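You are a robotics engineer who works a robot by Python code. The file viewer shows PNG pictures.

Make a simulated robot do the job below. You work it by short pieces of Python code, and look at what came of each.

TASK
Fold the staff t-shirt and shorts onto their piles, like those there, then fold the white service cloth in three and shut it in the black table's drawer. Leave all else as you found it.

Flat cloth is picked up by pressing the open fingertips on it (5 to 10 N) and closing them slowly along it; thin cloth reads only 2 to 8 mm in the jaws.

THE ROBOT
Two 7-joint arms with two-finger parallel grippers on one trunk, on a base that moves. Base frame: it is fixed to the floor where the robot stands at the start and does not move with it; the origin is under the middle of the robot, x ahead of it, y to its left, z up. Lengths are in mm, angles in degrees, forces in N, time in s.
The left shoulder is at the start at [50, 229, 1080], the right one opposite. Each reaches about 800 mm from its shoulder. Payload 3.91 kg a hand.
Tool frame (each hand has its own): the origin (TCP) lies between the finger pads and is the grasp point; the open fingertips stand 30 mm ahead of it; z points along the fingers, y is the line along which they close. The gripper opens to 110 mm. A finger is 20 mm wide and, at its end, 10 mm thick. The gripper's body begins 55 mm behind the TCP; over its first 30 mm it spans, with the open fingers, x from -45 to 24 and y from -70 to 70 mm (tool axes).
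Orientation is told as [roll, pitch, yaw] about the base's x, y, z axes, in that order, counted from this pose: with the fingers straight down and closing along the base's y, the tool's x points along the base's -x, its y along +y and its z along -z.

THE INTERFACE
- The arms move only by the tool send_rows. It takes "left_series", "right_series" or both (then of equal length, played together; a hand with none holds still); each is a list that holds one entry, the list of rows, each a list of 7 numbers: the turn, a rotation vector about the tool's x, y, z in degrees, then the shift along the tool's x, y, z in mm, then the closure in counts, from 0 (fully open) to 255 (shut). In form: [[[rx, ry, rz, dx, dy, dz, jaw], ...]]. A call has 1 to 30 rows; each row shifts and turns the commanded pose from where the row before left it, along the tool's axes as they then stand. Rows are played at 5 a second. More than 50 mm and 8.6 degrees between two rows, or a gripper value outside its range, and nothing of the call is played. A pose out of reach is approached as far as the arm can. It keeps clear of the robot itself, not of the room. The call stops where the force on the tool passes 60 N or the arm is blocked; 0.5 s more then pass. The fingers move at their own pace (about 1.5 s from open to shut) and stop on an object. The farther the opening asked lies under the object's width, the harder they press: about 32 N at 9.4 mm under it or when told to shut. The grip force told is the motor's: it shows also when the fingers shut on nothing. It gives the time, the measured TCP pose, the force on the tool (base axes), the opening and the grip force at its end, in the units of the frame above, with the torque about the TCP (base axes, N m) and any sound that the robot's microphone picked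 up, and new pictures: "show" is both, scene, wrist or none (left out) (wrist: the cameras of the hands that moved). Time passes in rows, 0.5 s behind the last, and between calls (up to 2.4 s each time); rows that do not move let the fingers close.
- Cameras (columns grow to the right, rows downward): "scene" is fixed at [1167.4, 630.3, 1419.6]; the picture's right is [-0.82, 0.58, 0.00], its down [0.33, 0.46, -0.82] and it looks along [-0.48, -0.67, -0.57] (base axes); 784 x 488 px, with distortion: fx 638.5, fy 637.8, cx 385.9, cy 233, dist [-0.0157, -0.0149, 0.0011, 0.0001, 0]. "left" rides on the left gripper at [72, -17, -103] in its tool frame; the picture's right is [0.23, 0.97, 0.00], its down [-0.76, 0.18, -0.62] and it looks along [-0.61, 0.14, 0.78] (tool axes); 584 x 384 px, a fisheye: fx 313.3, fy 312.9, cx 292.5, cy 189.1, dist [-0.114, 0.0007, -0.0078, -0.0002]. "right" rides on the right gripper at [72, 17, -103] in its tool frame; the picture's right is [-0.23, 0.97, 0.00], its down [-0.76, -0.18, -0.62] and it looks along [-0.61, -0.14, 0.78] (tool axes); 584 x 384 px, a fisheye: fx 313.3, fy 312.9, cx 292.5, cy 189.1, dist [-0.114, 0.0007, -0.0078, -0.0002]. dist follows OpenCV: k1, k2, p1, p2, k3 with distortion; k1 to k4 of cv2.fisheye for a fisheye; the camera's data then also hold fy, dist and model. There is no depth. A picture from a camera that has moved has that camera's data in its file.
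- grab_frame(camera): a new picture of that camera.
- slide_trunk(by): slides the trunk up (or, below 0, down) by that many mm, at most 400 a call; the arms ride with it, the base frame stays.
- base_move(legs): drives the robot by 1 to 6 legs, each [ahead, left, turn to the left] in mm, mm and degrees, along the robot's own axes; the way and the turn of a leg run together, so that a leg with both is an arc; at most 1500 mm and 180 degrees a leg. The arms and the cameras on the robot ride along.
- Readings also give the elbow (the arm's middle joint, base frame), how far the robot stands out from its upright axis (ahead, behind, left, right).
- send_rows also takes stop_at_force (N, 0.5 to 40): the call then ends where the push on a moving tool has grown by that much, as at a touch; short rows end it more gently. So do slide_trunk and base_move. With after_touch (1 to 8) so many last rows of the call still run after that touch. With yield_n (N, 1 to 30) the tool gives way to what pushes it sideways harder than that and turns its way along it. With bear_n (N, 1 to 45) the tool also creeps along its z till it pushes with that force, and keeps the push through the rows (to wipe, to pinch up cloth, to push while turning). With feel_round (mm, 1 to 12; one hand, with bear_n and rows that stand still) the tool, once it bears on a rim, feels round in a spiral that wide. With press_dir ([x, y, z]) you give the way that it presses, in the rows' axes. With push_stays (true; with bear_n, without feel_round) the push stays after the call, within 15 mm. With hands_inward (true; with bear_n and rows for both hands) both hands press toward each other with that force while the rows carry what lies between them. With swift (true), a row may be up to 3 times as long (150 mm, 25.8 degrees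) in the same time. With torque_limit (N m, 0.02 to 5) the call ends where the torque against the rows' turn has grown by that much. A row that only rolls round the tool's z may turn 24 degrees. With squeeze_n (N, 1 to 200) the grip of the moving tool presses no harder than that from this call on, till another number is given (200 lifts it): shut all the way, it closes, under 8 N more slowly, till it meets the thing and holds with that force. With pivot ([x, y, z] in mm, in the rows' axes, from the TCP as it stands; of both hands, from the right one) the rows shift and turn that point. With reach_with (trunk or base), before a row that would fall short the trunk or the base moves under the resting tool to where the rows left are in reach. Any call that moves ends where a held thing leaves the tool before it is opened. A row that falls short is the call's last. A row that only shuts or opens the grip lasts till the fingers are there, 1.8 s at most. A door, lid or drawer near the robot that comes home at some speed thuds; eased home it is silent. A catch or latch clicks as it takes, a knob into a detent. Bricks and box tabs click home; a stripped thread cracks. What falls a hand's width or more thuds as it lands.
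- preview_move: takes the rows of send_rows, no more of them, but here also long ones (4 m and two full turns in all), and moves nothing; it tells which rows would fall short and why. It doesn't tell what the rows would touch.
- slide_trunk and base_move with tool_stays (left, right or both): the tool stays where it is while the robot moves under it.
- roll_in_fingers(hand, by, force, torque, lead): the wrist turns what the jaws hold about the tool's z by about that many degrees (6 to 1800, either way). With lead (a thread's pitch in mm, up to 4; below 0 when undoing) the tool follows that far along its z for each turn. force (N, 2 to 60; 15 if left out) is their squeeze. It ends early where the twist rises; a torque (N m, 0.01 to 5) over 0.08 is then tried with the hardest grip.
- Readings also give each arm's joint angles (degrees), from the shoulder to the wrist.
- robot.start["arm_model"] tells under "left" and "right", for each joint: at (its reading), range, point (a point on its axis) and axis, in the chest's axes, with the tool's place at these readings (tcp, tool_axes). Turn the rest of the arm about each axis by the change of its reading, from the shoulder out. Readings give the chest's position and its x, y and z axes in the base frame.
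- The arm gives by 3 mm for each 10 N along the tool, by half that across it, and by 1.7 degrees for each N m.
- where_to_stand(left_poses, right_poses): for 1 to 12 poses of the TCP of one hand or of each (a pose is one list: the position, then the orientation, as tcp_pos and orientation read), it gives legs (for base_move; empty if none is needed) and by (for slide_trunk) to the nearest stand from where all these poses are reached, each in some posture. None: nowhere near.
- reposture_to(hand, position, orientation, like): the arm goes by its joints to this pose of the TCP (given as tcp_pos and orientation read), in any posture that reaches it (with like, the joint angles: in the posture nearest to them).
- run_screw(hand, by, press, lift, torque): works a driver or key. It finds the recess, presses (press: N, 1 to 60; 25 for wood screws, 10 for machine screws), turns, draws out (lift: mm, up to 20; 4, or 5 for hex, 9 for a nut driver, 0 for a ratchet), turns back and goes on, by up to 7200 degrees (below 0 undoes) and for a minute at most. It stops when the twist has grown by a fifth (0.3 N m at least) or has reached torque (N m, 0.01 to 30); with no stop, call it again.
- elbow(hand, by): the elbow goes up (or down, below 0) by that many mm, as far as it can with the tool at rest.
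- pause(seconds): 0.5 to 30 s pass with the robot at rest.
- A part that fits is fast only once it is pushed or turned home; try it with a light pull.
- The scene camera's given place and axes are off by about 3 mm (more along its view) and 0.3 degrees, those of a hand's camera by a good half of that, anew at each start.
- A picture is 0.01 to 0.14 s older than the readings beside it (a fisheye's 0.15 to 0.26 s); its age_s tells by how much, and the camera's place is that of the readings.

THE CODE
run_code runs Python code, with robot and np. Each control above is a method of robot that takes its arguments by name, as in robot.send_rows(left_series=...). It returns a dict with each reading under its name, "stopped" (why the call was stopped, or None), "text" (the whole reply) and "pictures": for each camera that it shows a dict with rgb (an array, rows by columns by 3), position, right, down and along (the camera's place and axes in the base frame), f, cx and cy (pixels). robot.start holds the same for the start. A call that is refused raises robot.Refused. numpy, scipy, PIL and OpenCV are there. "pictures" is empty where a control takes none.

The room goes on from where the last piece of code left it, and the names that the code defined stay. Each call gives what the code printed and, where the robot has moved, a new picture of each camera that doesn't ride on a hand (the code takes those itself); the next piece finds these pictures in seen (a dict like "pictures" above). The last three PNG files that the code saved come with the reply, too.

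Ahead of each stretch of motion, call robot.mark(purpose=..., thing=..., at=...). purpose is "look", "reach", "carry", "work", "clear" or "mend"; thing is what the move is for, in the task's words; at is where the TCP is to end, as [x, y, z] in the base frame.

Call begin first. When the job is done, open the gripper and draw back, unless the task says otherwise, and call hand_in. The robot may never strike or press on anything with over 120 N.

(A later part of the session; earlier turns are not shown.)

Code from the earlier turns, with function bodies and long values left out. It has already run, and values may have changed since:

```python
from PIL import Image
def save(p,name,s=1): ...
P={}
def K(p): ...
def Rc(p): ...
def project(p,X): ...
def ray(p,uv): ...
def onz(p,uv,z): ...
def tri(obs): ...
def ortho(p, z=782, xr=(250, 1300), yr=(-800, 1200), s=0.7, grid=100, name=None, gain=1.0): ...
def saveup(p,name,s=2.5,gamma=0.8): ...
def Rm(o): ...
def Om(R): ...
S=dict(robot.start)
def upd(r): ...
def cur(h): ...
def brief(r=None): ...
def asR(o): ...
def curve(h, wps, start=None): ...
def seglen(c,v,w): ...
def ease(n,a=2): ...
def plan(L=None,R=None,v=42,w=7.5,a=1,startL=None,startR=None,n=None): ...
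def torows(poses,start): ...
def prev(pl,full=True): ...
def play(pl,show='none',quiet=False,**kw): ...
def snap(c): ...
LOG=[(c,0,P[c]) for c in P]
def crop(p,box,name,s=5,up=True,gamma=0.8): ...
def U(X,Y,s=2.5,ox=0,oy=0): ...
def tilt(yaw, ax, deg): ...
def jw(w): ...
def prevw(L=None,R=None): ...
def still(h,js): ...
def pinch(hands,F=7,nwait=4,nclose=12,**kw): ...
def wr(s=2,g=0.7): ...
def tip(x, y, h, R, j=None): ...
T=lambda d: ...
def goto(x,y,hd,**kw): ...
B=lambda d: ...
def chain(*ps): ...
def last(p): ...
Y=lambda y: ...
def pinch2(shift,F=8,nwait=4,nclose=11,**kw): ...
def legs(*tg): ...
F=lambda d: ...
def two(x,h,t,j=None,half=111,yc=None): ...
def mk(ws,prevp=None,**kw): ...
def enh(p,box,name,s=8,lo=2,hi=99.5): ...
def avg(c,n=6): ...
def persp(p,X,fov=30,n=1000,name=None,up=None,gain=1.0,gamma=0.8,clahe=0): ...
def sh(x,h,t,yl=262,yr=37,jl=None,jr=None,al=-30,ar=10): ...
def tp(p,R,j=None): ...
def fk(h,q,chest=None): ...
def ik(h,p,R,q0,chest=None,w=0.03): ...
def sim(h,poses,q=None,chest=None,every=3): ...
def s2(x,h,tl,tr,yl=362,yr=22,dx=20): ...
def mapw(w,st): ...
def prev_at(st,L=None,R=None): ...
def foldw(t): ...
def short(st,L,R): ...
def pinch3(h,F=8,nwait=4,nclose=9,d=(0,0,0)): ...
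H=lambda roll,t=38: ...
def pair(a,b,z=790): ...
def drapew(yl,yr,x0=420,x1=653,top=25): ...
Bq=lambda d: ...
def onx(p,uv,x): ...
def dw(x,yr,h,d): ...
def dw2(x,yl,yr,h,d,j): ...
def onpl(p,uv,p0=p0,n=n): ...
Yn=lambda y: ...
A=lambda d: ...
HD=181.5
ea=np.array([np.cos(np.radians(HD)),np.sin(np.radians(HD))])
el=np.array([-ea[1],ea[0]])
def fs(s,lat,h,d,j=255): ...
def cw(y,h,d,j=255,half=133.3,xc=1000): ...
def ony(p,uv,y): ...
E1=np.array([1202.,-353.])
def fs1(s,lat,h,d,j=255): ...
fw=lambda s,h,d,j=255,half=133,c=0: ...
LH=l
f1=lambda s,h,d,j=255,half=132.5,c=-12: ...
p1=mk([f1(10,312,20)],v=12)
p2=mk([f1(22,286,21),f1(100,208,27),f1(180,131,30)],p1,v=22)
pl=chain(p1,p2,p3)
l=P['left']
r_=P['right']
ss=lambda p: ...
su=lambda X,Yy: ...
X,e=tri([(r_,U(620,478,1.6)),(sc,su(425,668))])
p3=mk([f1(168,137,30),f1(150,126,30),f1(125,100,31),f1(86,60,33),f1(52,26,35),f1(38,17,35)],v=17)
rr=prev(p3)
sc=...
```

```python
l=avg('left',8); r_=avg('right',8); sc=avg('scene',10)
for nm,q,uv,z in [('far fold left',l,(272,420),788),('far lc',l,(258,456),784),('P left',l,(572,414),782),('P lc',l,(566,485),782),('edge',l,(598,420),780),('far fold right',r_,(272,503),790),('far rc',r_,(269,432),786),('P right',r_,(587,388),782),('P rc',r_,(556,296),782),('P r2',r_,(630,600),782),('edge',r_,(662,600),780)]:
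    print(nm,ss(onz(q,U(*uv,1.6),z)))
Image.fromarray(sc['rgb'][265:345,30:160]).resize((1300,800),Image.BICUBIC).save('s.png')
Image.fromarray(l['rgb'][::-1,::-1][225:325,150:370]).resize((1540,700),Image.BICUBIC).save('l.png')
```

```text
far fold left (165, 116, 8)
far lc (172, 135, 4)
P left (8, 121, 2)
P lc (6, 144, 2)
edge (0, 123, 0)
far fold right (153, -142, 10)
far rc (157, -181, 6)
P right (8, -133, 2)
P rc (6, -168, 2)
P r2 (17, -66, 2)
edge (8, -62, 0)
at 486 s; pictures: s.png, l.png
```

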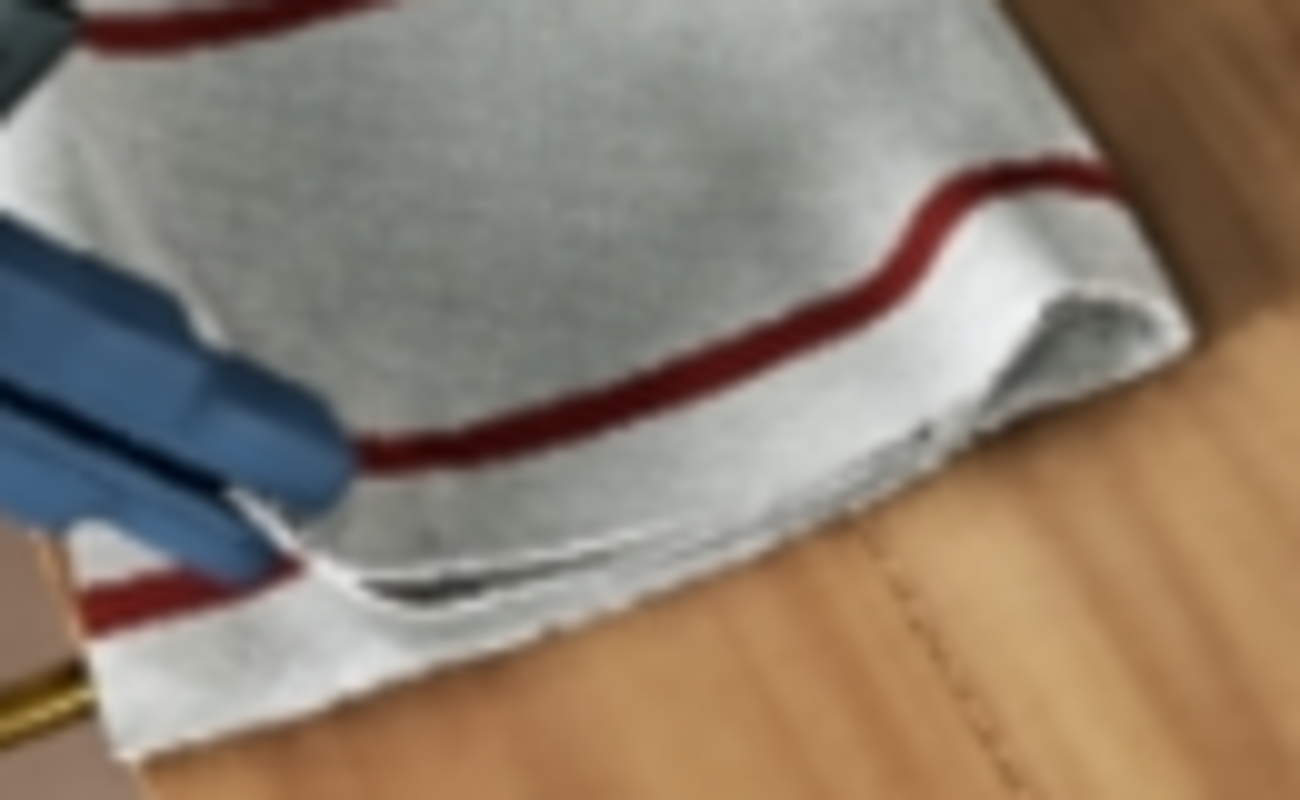

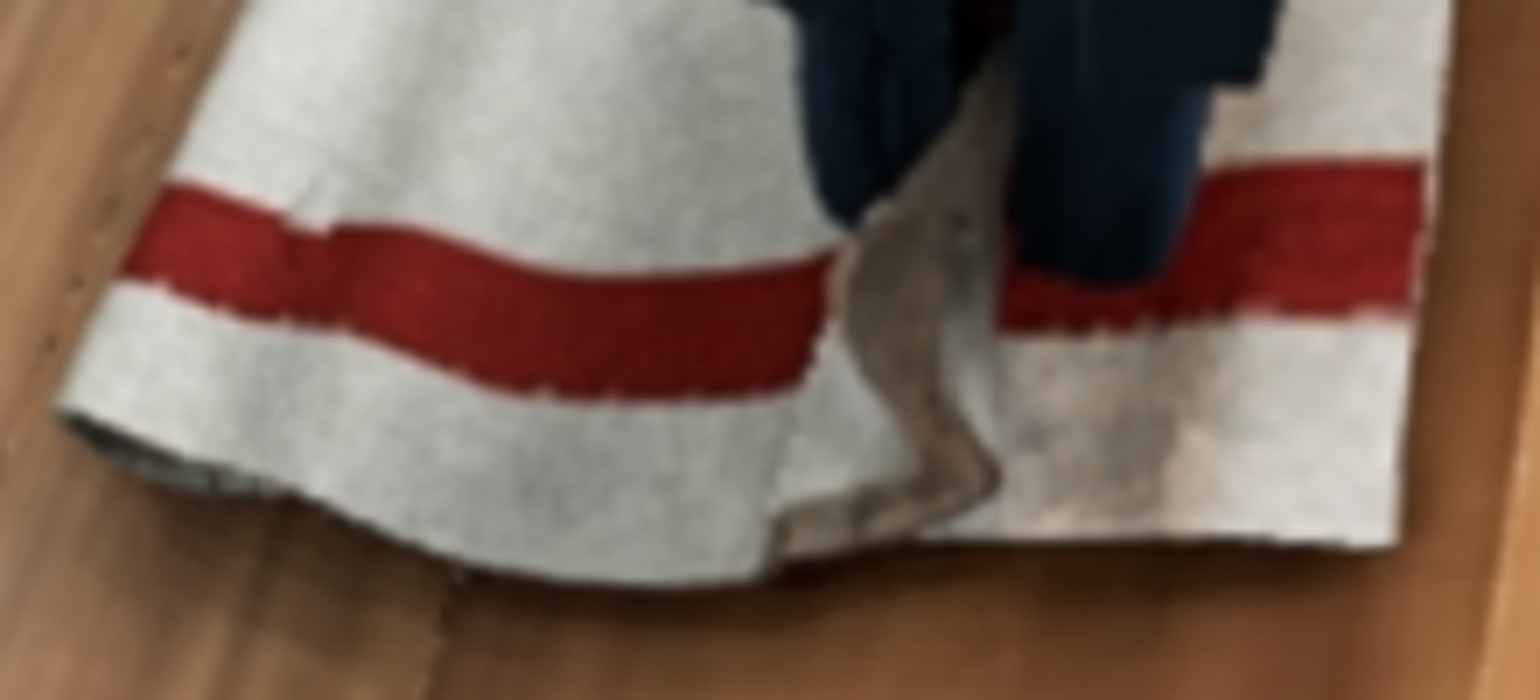

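```python
saveup(l,'l.png',2.5,0.7); saveup(r_,'r.png',2.5,0.7)
a=(255*(LH['rgb'][::-1,::-1]/255.)**0.8).astype(np.uint8)
Image.fromarray(a[270:365,360:430]).resize((700,950),Image.BICUBIC).save('w.png')
LC,RC=l,r_
print(l['position'],r_['position'],LH['position'])
```

```text
[1258.7 -542.7  896.2] [1222.9 -280.8  915.6] [1247.4 -527.1 1244.4]
at 486 s; pictures: l.png, r.png, w.png
```

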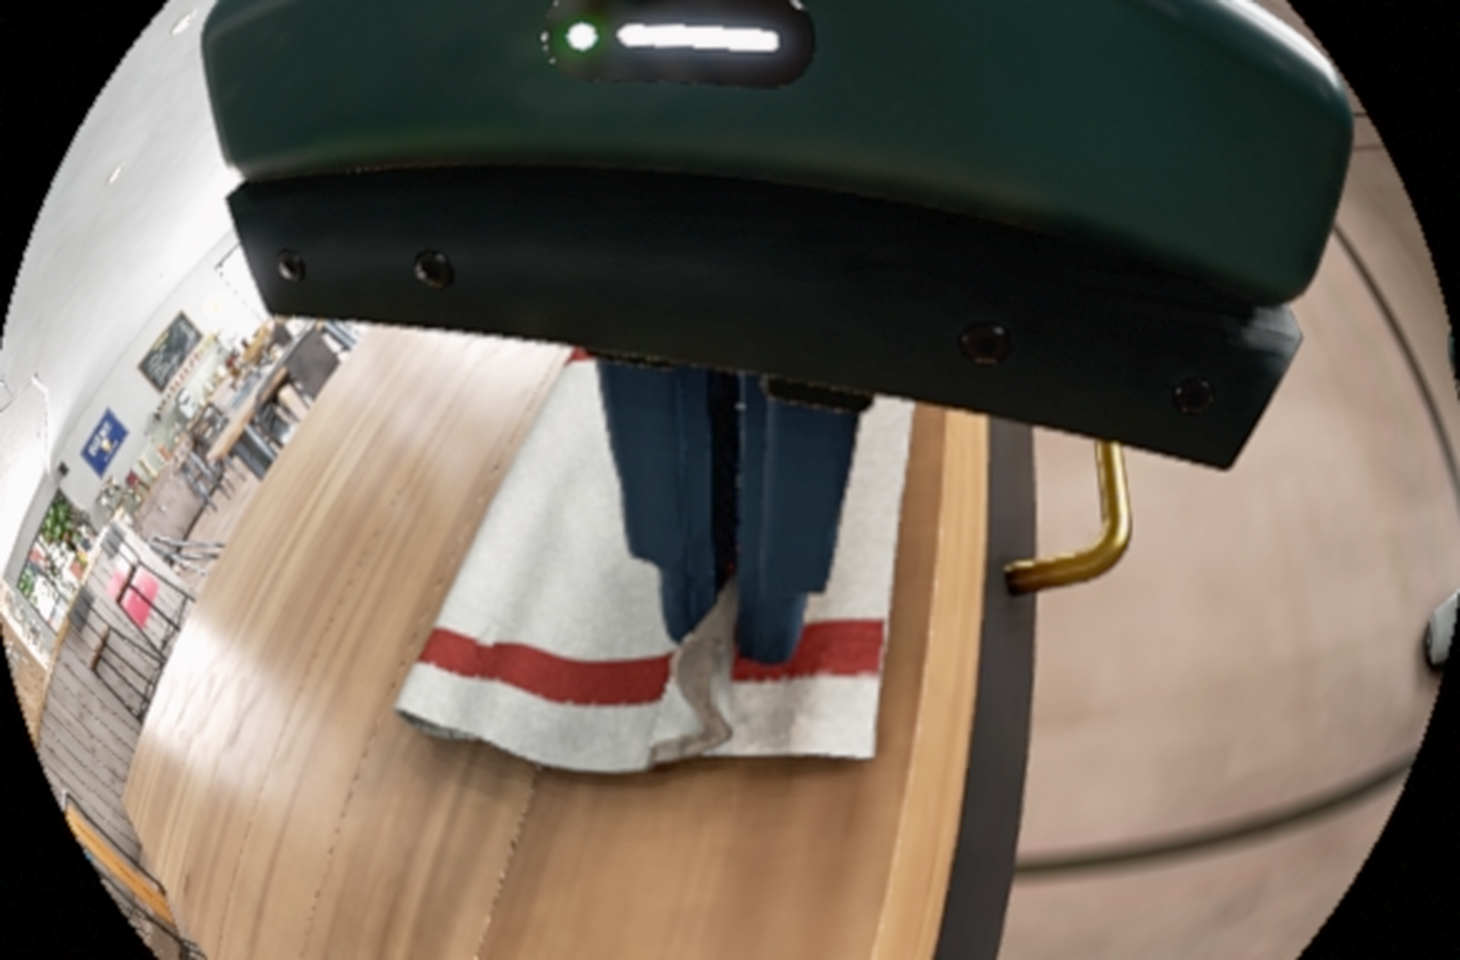

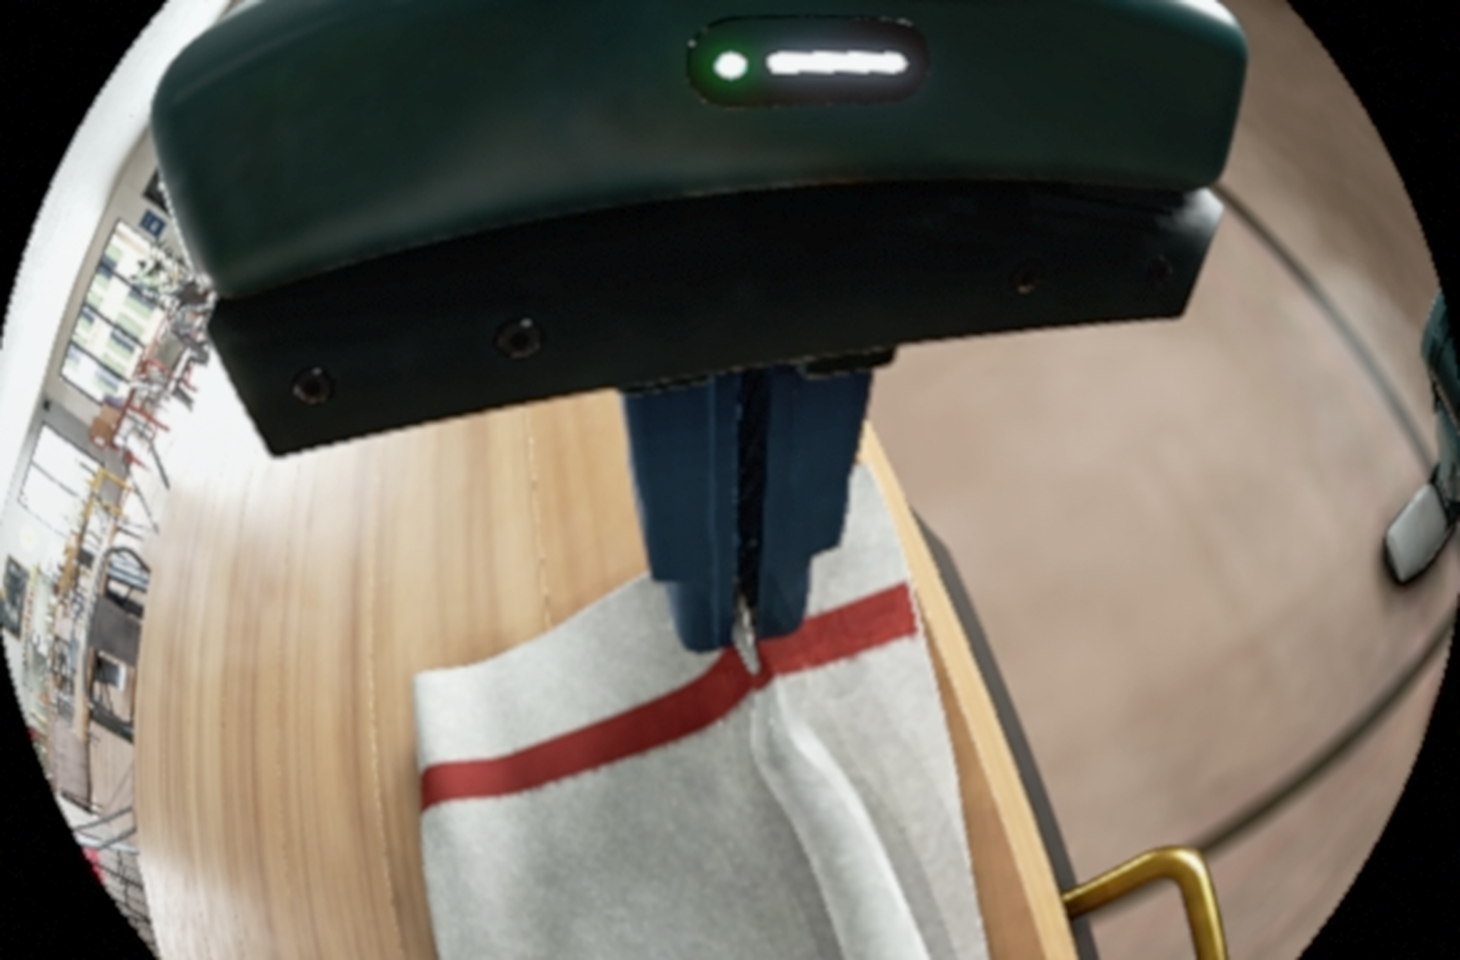

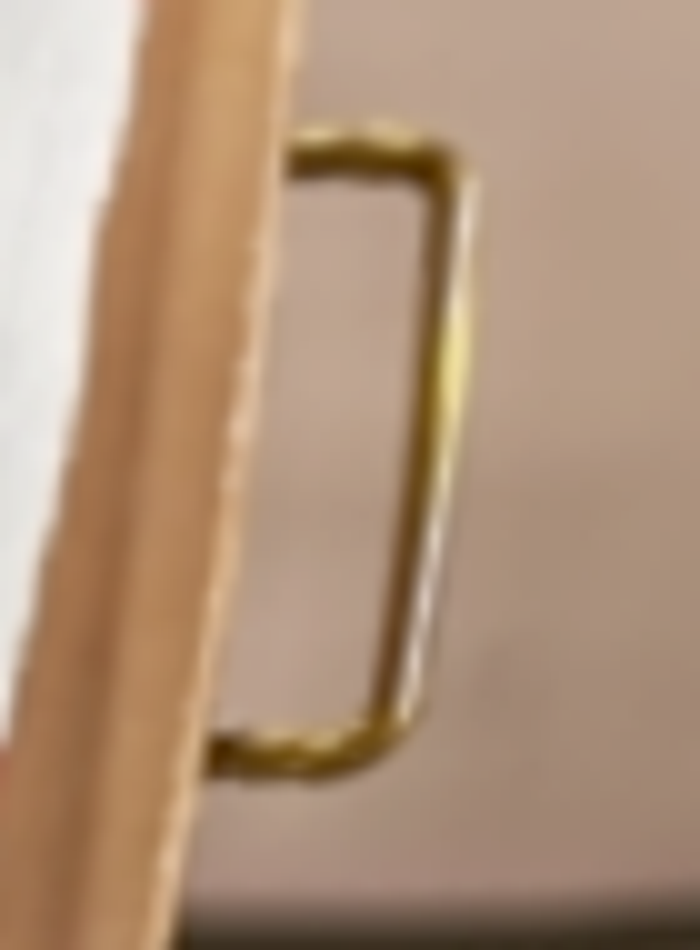

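```python
uh=lambda X,Yy:U(X,Yy,10,360,270)
c1,e=tri([(LC,U(1110,548)),(LH,uh(385,738))]); print('corner -y',c1.round(1),ss(c1),e)
c2,e=tri([(RC,U(1186,866)),(LH,uh(440,168))]); print('corner +y',c2.round(1),ss(c2),e)
for z in (c1[2],):
    print('bar',ss(onz(LC,U(1110,450),z)),ss(onz(LC,U(1117,510),z)),ss(onz(RC,U(1211,940),z)),'root',ss(onz(LC,U(1012,579),z)),ss(onz(RC,U(1066,905),z)))
    print('bar width',ss(onz(LC,U(1097,460),z)),ss(onz(LC,U(1124,460),z)))
pf=onz(LC,U(1012,579),c1[2]); nn=np.array([*ea,0])
print('front bottom',ss(onpl(LC,U(1035,600),pf,nn)),ss(onpl(LC,U(1020,860),pf,nn)),'right end',ss(onpl(RC,U(940,545),pf,nn)))
pe=onz(LC,U(935,600),780); print('edge',ss(pe),'under',ss(onpl(LC,U(985,600),pe,nn)))
```

```text
corner -y [1230.1 -410.8  713.8] (-27, 58, -66) [1.8, 1.8]
corner +y [1223.7 -296.9  711.3] (-23, -55, -69) [2.6, 2.6]
bar (-28, 21, -66) (-28, 46, -66) (-22, -28, -66) root (7, 63, -66) (13, -62, -66)
bar width (-23, 24, -66) (-33, 27, -66)
front bottom (7, 54, -93) (7, 141, -100) right end (7, -167, -45)
edge (1, 111, 0) under (1, 93, -29)
at 486 s; pictures: none, as the robot has not moved
```

```python
def hp(s,lat,z,d,j,ahead=12):   # left TCP so that the bar at (s,lat,z) lies 'ahead' mm in front of it
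    R=tilt(HD-90,HD,d); return (np.array([*(E1+s*ea+lat*el),z])-ahead*R[:,2],R,j)
p1=mk([f1(37,21,35,jw(22))],n=3)
p2=mk([f1(35,22,35,jw(22),160),f1(30,30,34,jw(24),186),
       (fs1(-35,135,62,32,jw(28)),fs1(5,-205,70,32,jw(20))),
       (hp(-27.5-38,30,713.5+66,30,jw(29)),fs1(-10,-175,100,30,jw(10)))],p1,v=32)
pl=chain(p1,p2); print(len(p2['left']))
rr=prev(pl)
if 'every row' in rr['text']:
    robot.mark(purpose='reach',thing="drawer's handle",at=[1237,-382,724])
    play(pl); wr(1.6,0.8)
    sc=avg('scene',4); Image.fromarray(sc['rgb'][140:380,0:220]).resize((880,960),Image.BICUBIC).save('s.png')
```

```text
10
every row is in reach
t 489.4 stopped: None base [1732.0, -307.1, -178.4] chest [1731.8, -310.8, 1230.5]
  left [1274.3, -380.3, 790.5] [30.0, -0.1, 91.6] F [0.7, -0.3, -0.3] w 29.0 g 0.0 q [69.4, 18.2, -117.5, 92.4, 30.9, -61.6, 13.7] el [1413.0, -628.6, 1114.6]
  right [1222.8, -177.8, 905.9] [30.2, -0.2, 91.4] F [0.9, -0.4, -0.5] w 10.2 g 0.2 q [84.7, 36.3, -113.7, 105.1, -135.4, 60.3, -2.2] el [1409.7, 82.4, 1199.4]
  > left joints allow a turn about the tool's z of: [210.0, -220.0]
  > right joints allow a turn about the tool's z of: [220.0, -190.0]
  > stops so far: 2
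at 489 s; pictures: scene, l.png, r.png, s.png
```

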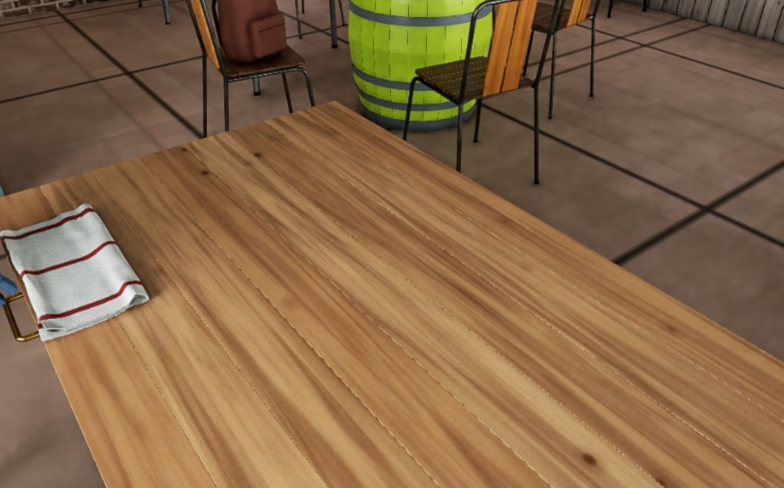

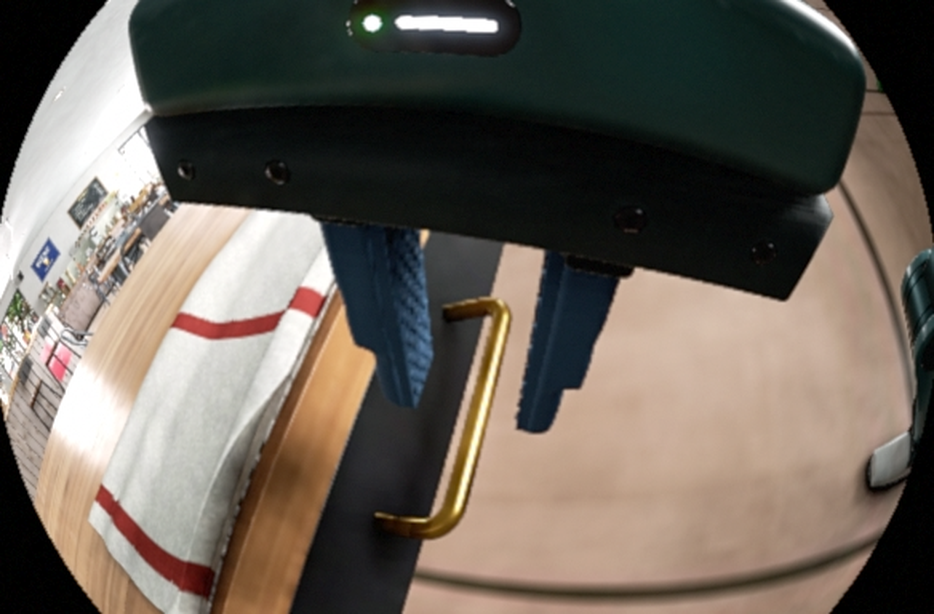

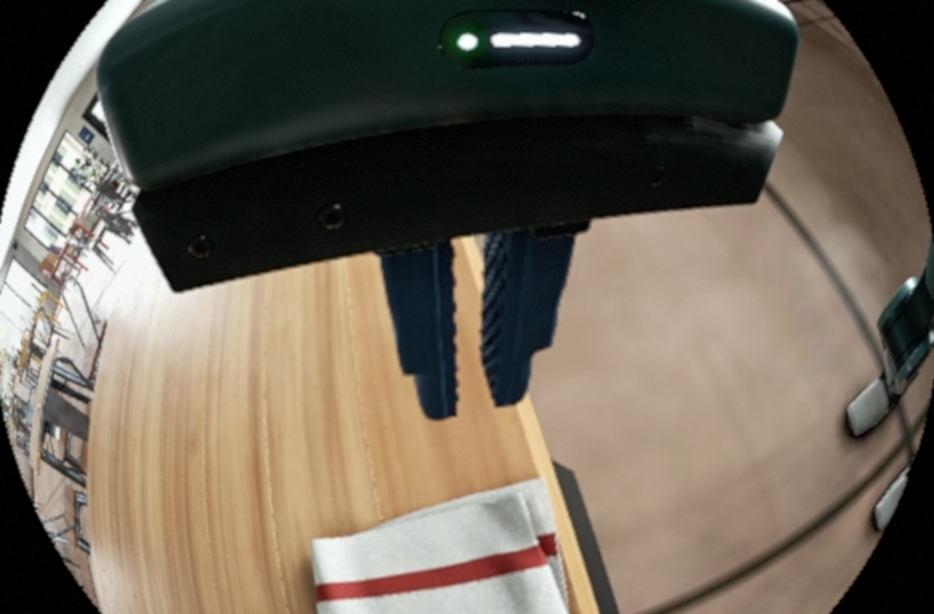

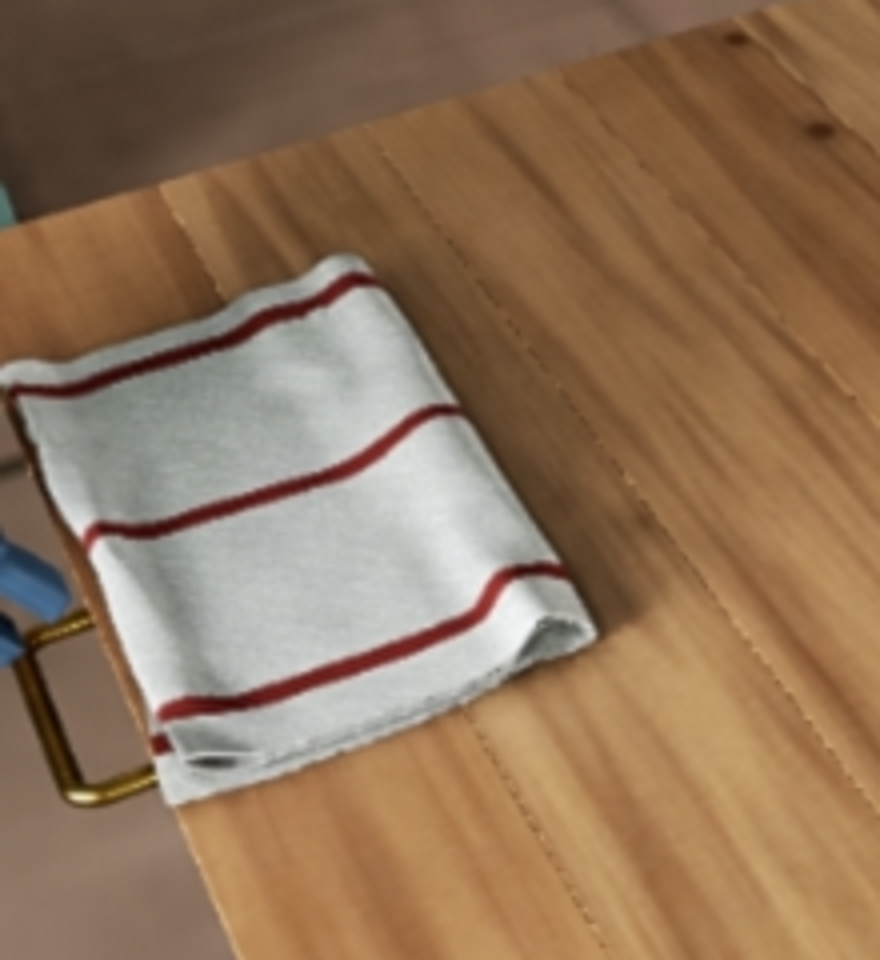

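```python
l=avg('left',6)
for nm,uv,o in [('-y',(445,522),(LC,U(1110,548))),('+y',(499,309),(LH,uh(440,168)))]:
    X,e=tri([(l,U(*uv,1.6)),o]); print(nm,X.round(1),ss(X),e)
X,e=tri([(l,U(445,522,1.6)),(LC,U(1110,548)),(LH,uh(385,738))]); print(X.round(1),ss(X),e)
X,e=tri([(l,U(499,309,1.6)),(RC,U(1186,866)),(LH,uh(440,168))]); print(X.round(1),ss(X),e)
for uv in [(470,440),(484,385),(458,490)]: print(ss(onz(l,U(*uv,1.6),713.5)))
print('root',ss(onz(l,U(379,521,1.6),713.5)),ss(onz(l,U(446,314,1.6),713.5)))
```

```text
-y [1227.5 -408.5  711.3] (-24, 56, -69) [0.8, 0.8]
+y [1226.2 -298.7  715.1] (-26, -54, -65) [0.5, 0.4]
[1229.9 -410.2  714.4] (-26, 58, -66) [1.5, 1.9, 1.9]
[1223.8 -296.9  712.4] (-23, -55, -68) [0.4, 2.7, 2.5]
(-26, 18, -66)
(-26, -10, -66)
(-27, 42, -66)
root (9, 60, -66) (9, -58, -66)
at 489 s; pictures: none, as the robot has not moved
```

```python
j=jw(29)
p1=plan(L=[hp(-26.5,28,713.5,30,j)],v=20)
p2=plan(L=[hp(-26.5,28,713.5,30,255)],n=3,**last(p1))
rr=prev(chain(p1,p2))
if 'every row' in rr['text']:
    robot.mark(purpose='reach',thing="drawer's handle",at=[1235,-380,724])
    r=play(chain(p1,p2))
    if not r['stopped'] and 6<S['left_gripper_width']<14:
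        pl=plan(L=[hp(-100,28,713.5,22,255),hp(-190,28,713.5,11,255)],v=20)
        rr=prev(pl)
        if 'every row' in rr['text']:
            robot.mark(purpose='work',thing="drawer (pull open)",at=[1395,-376,725])
            r=play(pl,yield_n=12)
    wr(1.6,0.7)
```

```text
every row is in reach
t 492.3 stopped: None base [1732.0, -307.2, -178.4] chest [1731.9, -310.8, 1230.5]
  left [1233.5, -379.7, 724.2] [30.5, 0.0, 91.9] F [-2.6, -1.0, 2.2] w 9.5 g 32.3 q [61.9, 11.5, -117.3, 70.5, 30.5, -49.9, 8.7] el [1423.1, -593.7, 1075.7]
  right [1222.8, -177.8, 905.8] [30.2, -0.2, 91.4] F [-0.5, 0.3, 0.8] w 10.2 g 0.1 q [84.7, 36.3, -113.7, 105.1, -135.4, 60.3, -2.2] el [1409.7, 82.4, 1199.4]
  > left joints allow a turn about the tool's z of: [200.0, -220.0]
  > stops so far: 2
every row is in reach
t 494.8 stopped: None base [1732.0, -307.1, -178.4] chest [1731.8, -310.5, 1230.5]
  left [1395.0, -375.7, 726.7] [11.0, -0.5, 91.6] F [-3.4, 4.9, 2.0] w 9.5 g 32.6 q [59.0, 19.5, -116.4, 95.8, 39.6, -61.9, 10.0] el [1436.3, -635.8, 1068.9]
  right [1222.8, -177.6, 905.8] [30.2, -0.2, 91.4] F [-0.2, -0.6, -1.4] w 10.2 g 0.1 q [84.7, 36.3, -113.7, 105.1, -135.4, 60.3, -2.2] el [1409.7, 82.4, 1199.4]
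  > left joints allow a turn about the tool's z of: [200.0, -220.0]
  > stops so far: 2
at 495 s; pictures: scene, l.png, r.png
```

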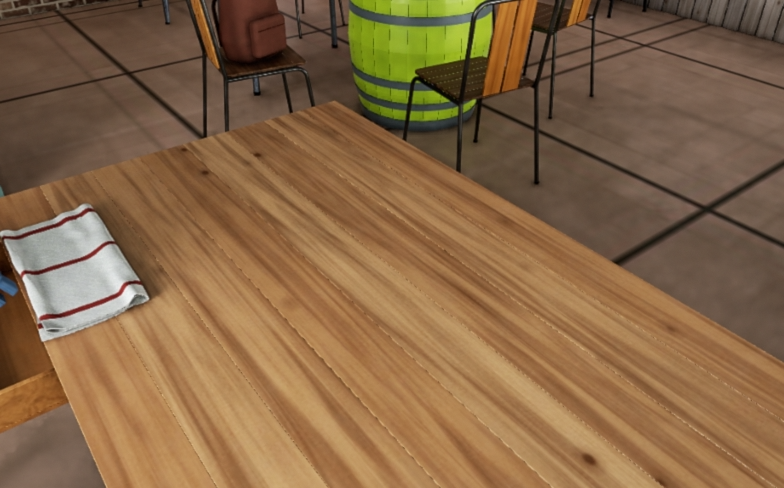

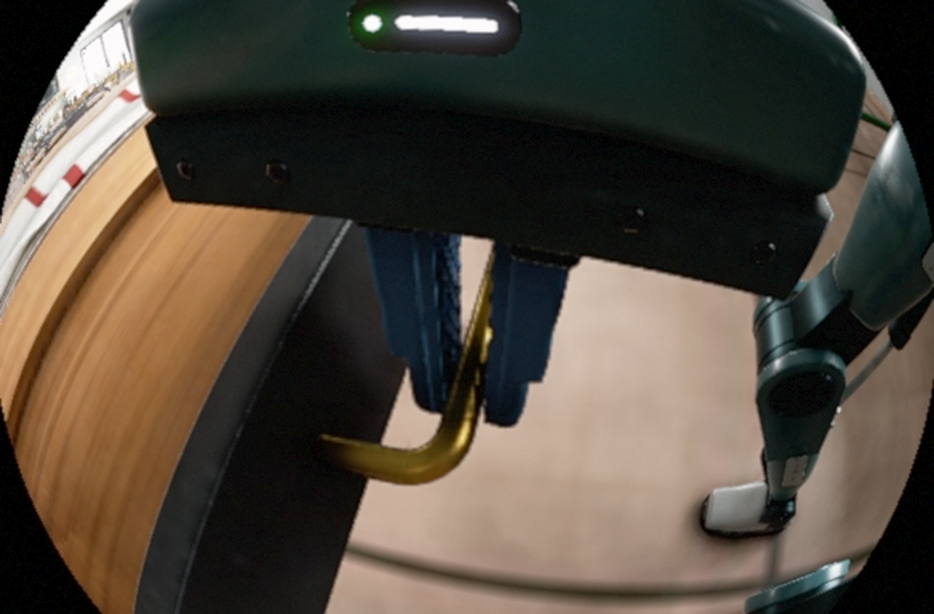

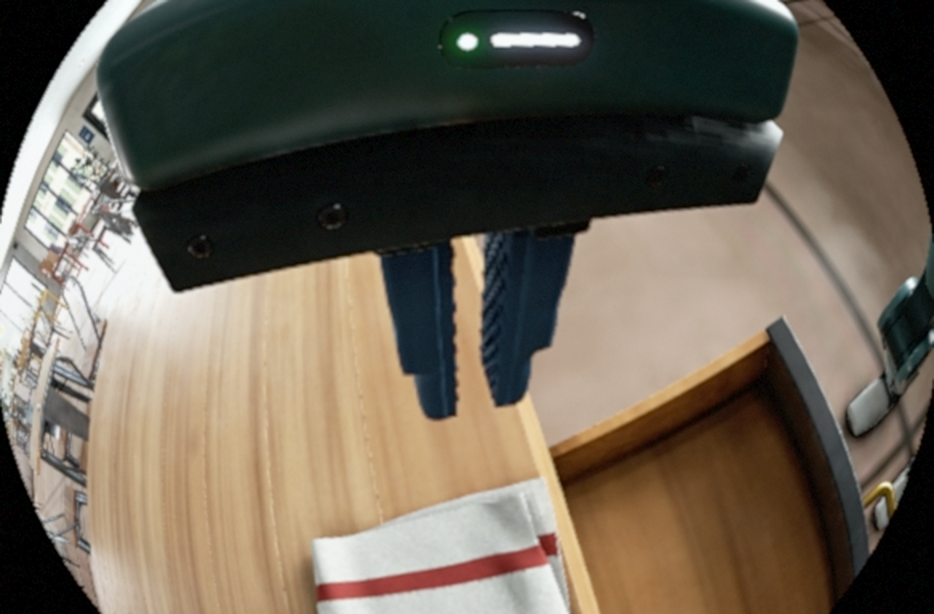

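```python
pc=cur('left')[0]; lat0=float((pc[:2]-E1)@el); print(lat0)
pl=plan(L=[hp(-278,27,714,2,255)],v=14,a=0)
rr=prev(pl)
if 'every row' in rr['text']:
    robot.mark(purpose='work',thing="drawer (pull open)",at=[1481,-373,726])
    r=play(pl,stop_at_force=18)
    wr(1.6,0.7)
    sc=avg('scene',4); Image.fromarray(sc['rgb'][230:450,0:160]).resize((640,880),Image.BICUBIC).save('s.png')
```

```text
27.744372300364663
every row is in reach
t 498.6 stopped: None base [1732.0, -307.1, -178.4] chest [1731.7, -310.4, 1231.2]
  left [1482.8, -373.9, 726.7] [1.9, 0.1, 91.8] F [-2.7, 5.6, -0.1] w 9.5 g 32.5 q [55.4, 20.2, -118.0, 103.8, 42.3, -65.9, 13.8] el [1452.1, -637.5, 1058.4]
  right [1222.8, -177.6, 905.8] [30.2, -0.2, 91.4] F [-0.7, -0.7, 0.0] w 10.2 g 0.1 q [84.7, 36.3, -113.8, 105.1, -135.5, 60.3, -2.1] el [1412.3, 79.8, 1201.8]
  > left joints allow a turn about the tool's z of: [210.0, -210.0]
  > stops so far: 2
at 499 s; pictures: scene, l.png, r.png, s.png
```

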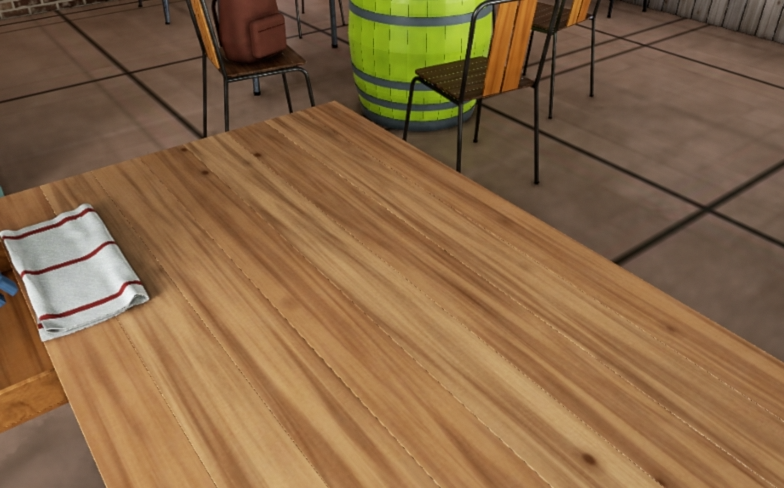

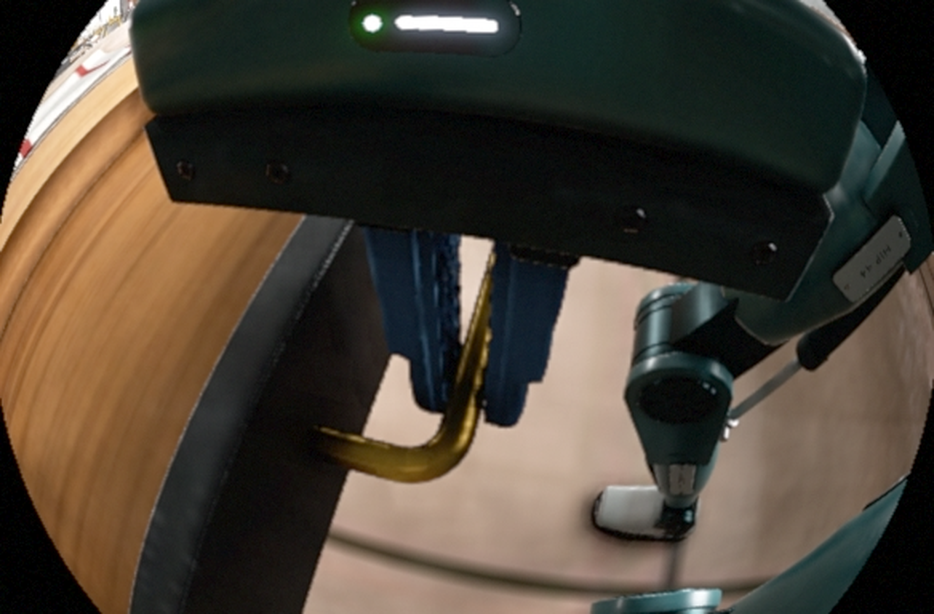

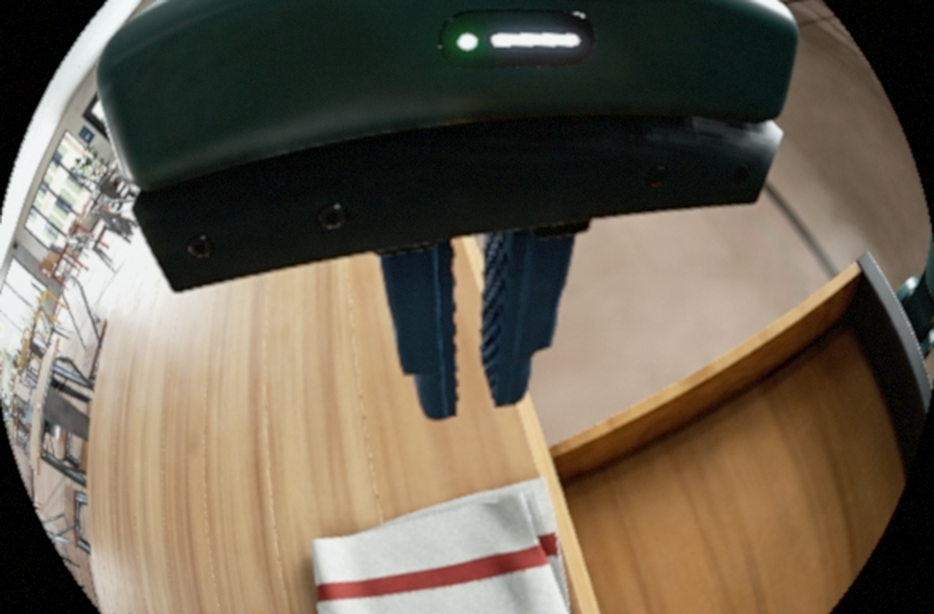

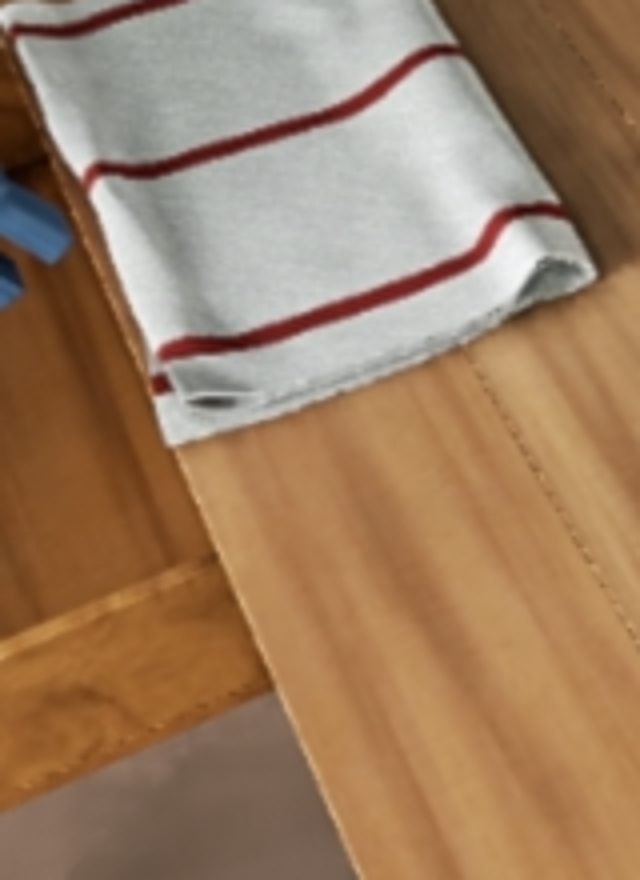

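```python
ra=[x[2] for x in LOG if x[0]=='right' and abs(x[1]-494.8)<0.3][0]; rb=avg('right',8)
ra2=dict(ra); ra2['position']=ra['position']-88*np.array([*ea,0])
a=np.concatenate([ra['rgb'][::-1,::-1][150:290,430:570],rb['rgb'][::-1,::-1][140:280,444:584]],1)
Image.fromarray((255*(a/255.)**0.6).astype(np.uint8)).resize((1680,840),Image.BICUBIC).save('w.png')
for nm,u1,u2 in [('front top outer',(783,316),(866,252)),('wall/front inner top',(771,340),(862,271)),('floor corner',(770,375),(848,322))]:
    X,e=tri([(ra2,U(*u1,1.6)),(rb,U(*u2,1.6))]); print(nm,X.round(),ss(X),e)
```

```text
front top outer [1438. -147.  737.] (-241, -200, -43) [0.3, 0.3]
wall/front inner top [1422. -157.  742.] (-225, -190, -38) [0.3, 0.3]
floor corner [1431. -153.  657.] (-234, -194, -123) [1.8, 1.8]
at 499 s; pictures: w.png
```

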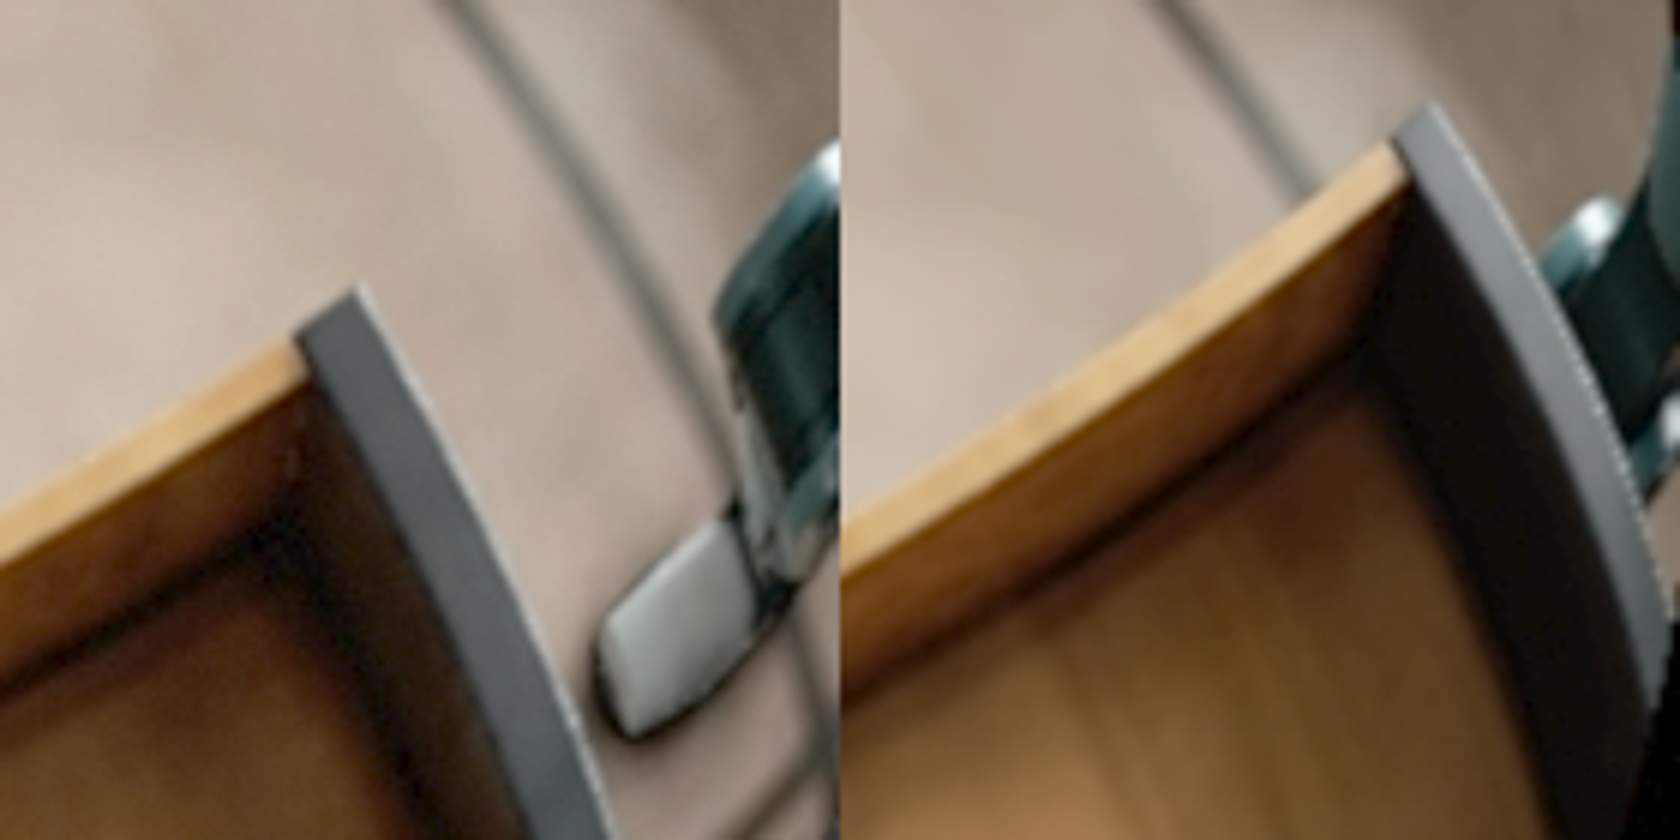

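```python
pw=np.array([*(E1-190*el),0]); nw=np.array([*el,0])
print(ss(onpl(ra,U(285,522,6,430,150),pw,nw)),ss(onpl(rb,U(515,352,6,444,140),pw,nw)),ss(onpl(rb,U(60,655,6,444,140),pw,nw)))
sc=P['scene']; pw2=np.array([*(E1-200*el),0])
print('scene wall',[ss(onpl(sc,(X/4-.5,230+Yy/4-.5),pw2,nw)) for X,Yy in [(220,557),(270,692),(5,655),(5,808)]])
ortho(sc,z=786,xr=(980,1230),yr=(-560,-140),s=3,grid=50,name='o.png',gain=1.05)
def tryw(ws):
    rr=prevw(L=[w[0] for w in ws],R=[w[1] for w in ws]); 
f1=lambda s,h,d,j=255,half=122,c=-12:(fs1(s,c+half,h,d,j),fs1(s,c-half,h,d,j))
for d in (45,50,55):
    tryw([f1(55,40,30),f1(55,6,30),f1(10,6,30),f1(-45,45,d-5),f1(-4,1,d),f1(-20,60,35),f1(-20,150,20),f1(-20,40,15),f1(-150,-78,18)])
```

```text
(-136, -190, -104) (-226, -190, -106) (-104, -190, -95)
scene wall [(11, -200, -27), (9, -200, -97), (-60, -200, -30), (-81, -200, -95)]
every row is in reach
right hand would fall short: row 5 (row 5: joint 3, 5 at its end (1 is at the shoulder); short by 21.0 mm and 2.0 degrees; another posture of the arm reaches the last pose; with reach_with the robot looks for a place from which the rows are in reach)
right hand would fall short: row 4, 5 (row 4: joint 3, 5 at its end (1 is at the shoulder); short by 5.0 mm and 1.0 degrees; another posture of the arm reaches the last pose; with reach_with the robot looks for a place from which the rows are in reach)
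at 499 s; pictures: scene, o.png
```

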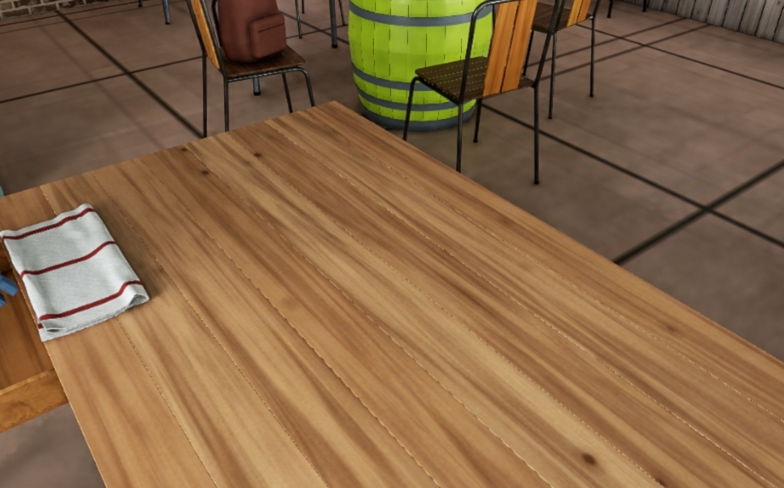

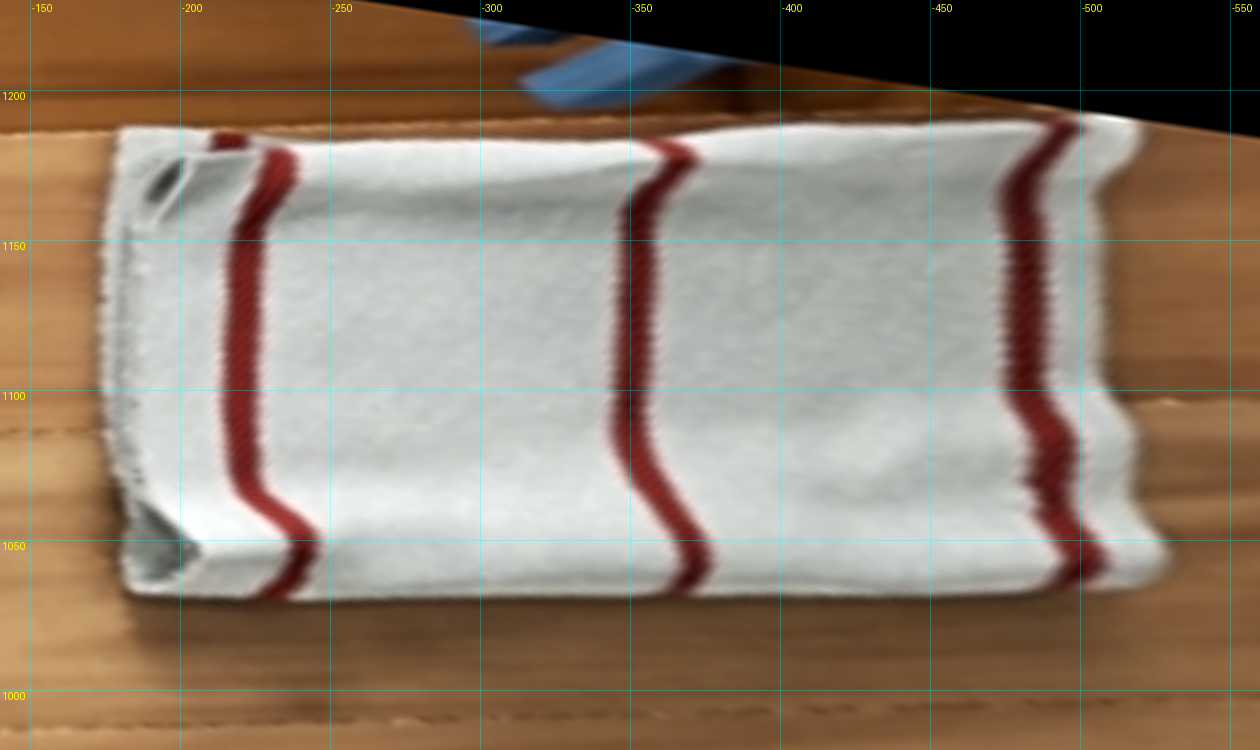

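```python
bx,by,bh=S['robot x, y, heading']
for cz in (1230,1130,1050):
    for d in (55,62,70):
        ws=[f1(55,40,30),f1(10,6,30),f1(-45,40,d-8),f1(-4,1,d),f1(-20,60,d-15),f1(-20,150,25),f1(-20,40,15),f1(-150,-78,18)]
        print(cz,d,short((bx,by,bh,cz),[w[0] for w in ws],[w[1] for w in ws]))
for j in robot.start['arm_model']['right']['joints'] if 'joints' in robot.start['arm_model']['right'] else [robot.start['arm_model']['right']]: print(j if 'range' not in j else j['range'])
```

```text
1230 55 right : row 4 (row 4: joint 3, 5 at its end (1 is at the shoulder); short by 46.0 mm and 7.0 degrees
1230 62 right : row 3, 4, 5 (row 3: joint 3, 5 at its end (1 is at the shoulder); short by 16.0 mm and 6.0 degrees
1230 70 right : row 3, 4, 5 (row 3: joint 3, 5 at its end (1 is at the shoulder); short by 30.0 mm and 14.0 degrees
1130 55 OK
1130 62 right : row 4 (row 4: joint 3, 5 at its end (1 is at the shoulder); short by 30.0 mm and 4.0 degrees
1130 70 right : row 3, 4, 5 (row 3: joint 3, 5 at its end (1 is at the shoulder); short by 8.0 mm and 4.0 degrees
1050 55 OK
1050 62 OK
1050 70 right : row 4 (row 4: joint 3, 5 at its end (1 is at the shoulder); short by 26.0 mm and 4.0 degrees
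[[-66.0, 170.0], [-23.0, 147.0], [-147.0, 147.0], [2.0, 144.0], [-164.0, 164.0], [-115.0, 115.0], [-172.0, 172.0]]
at 499 s; pictures: scene
```

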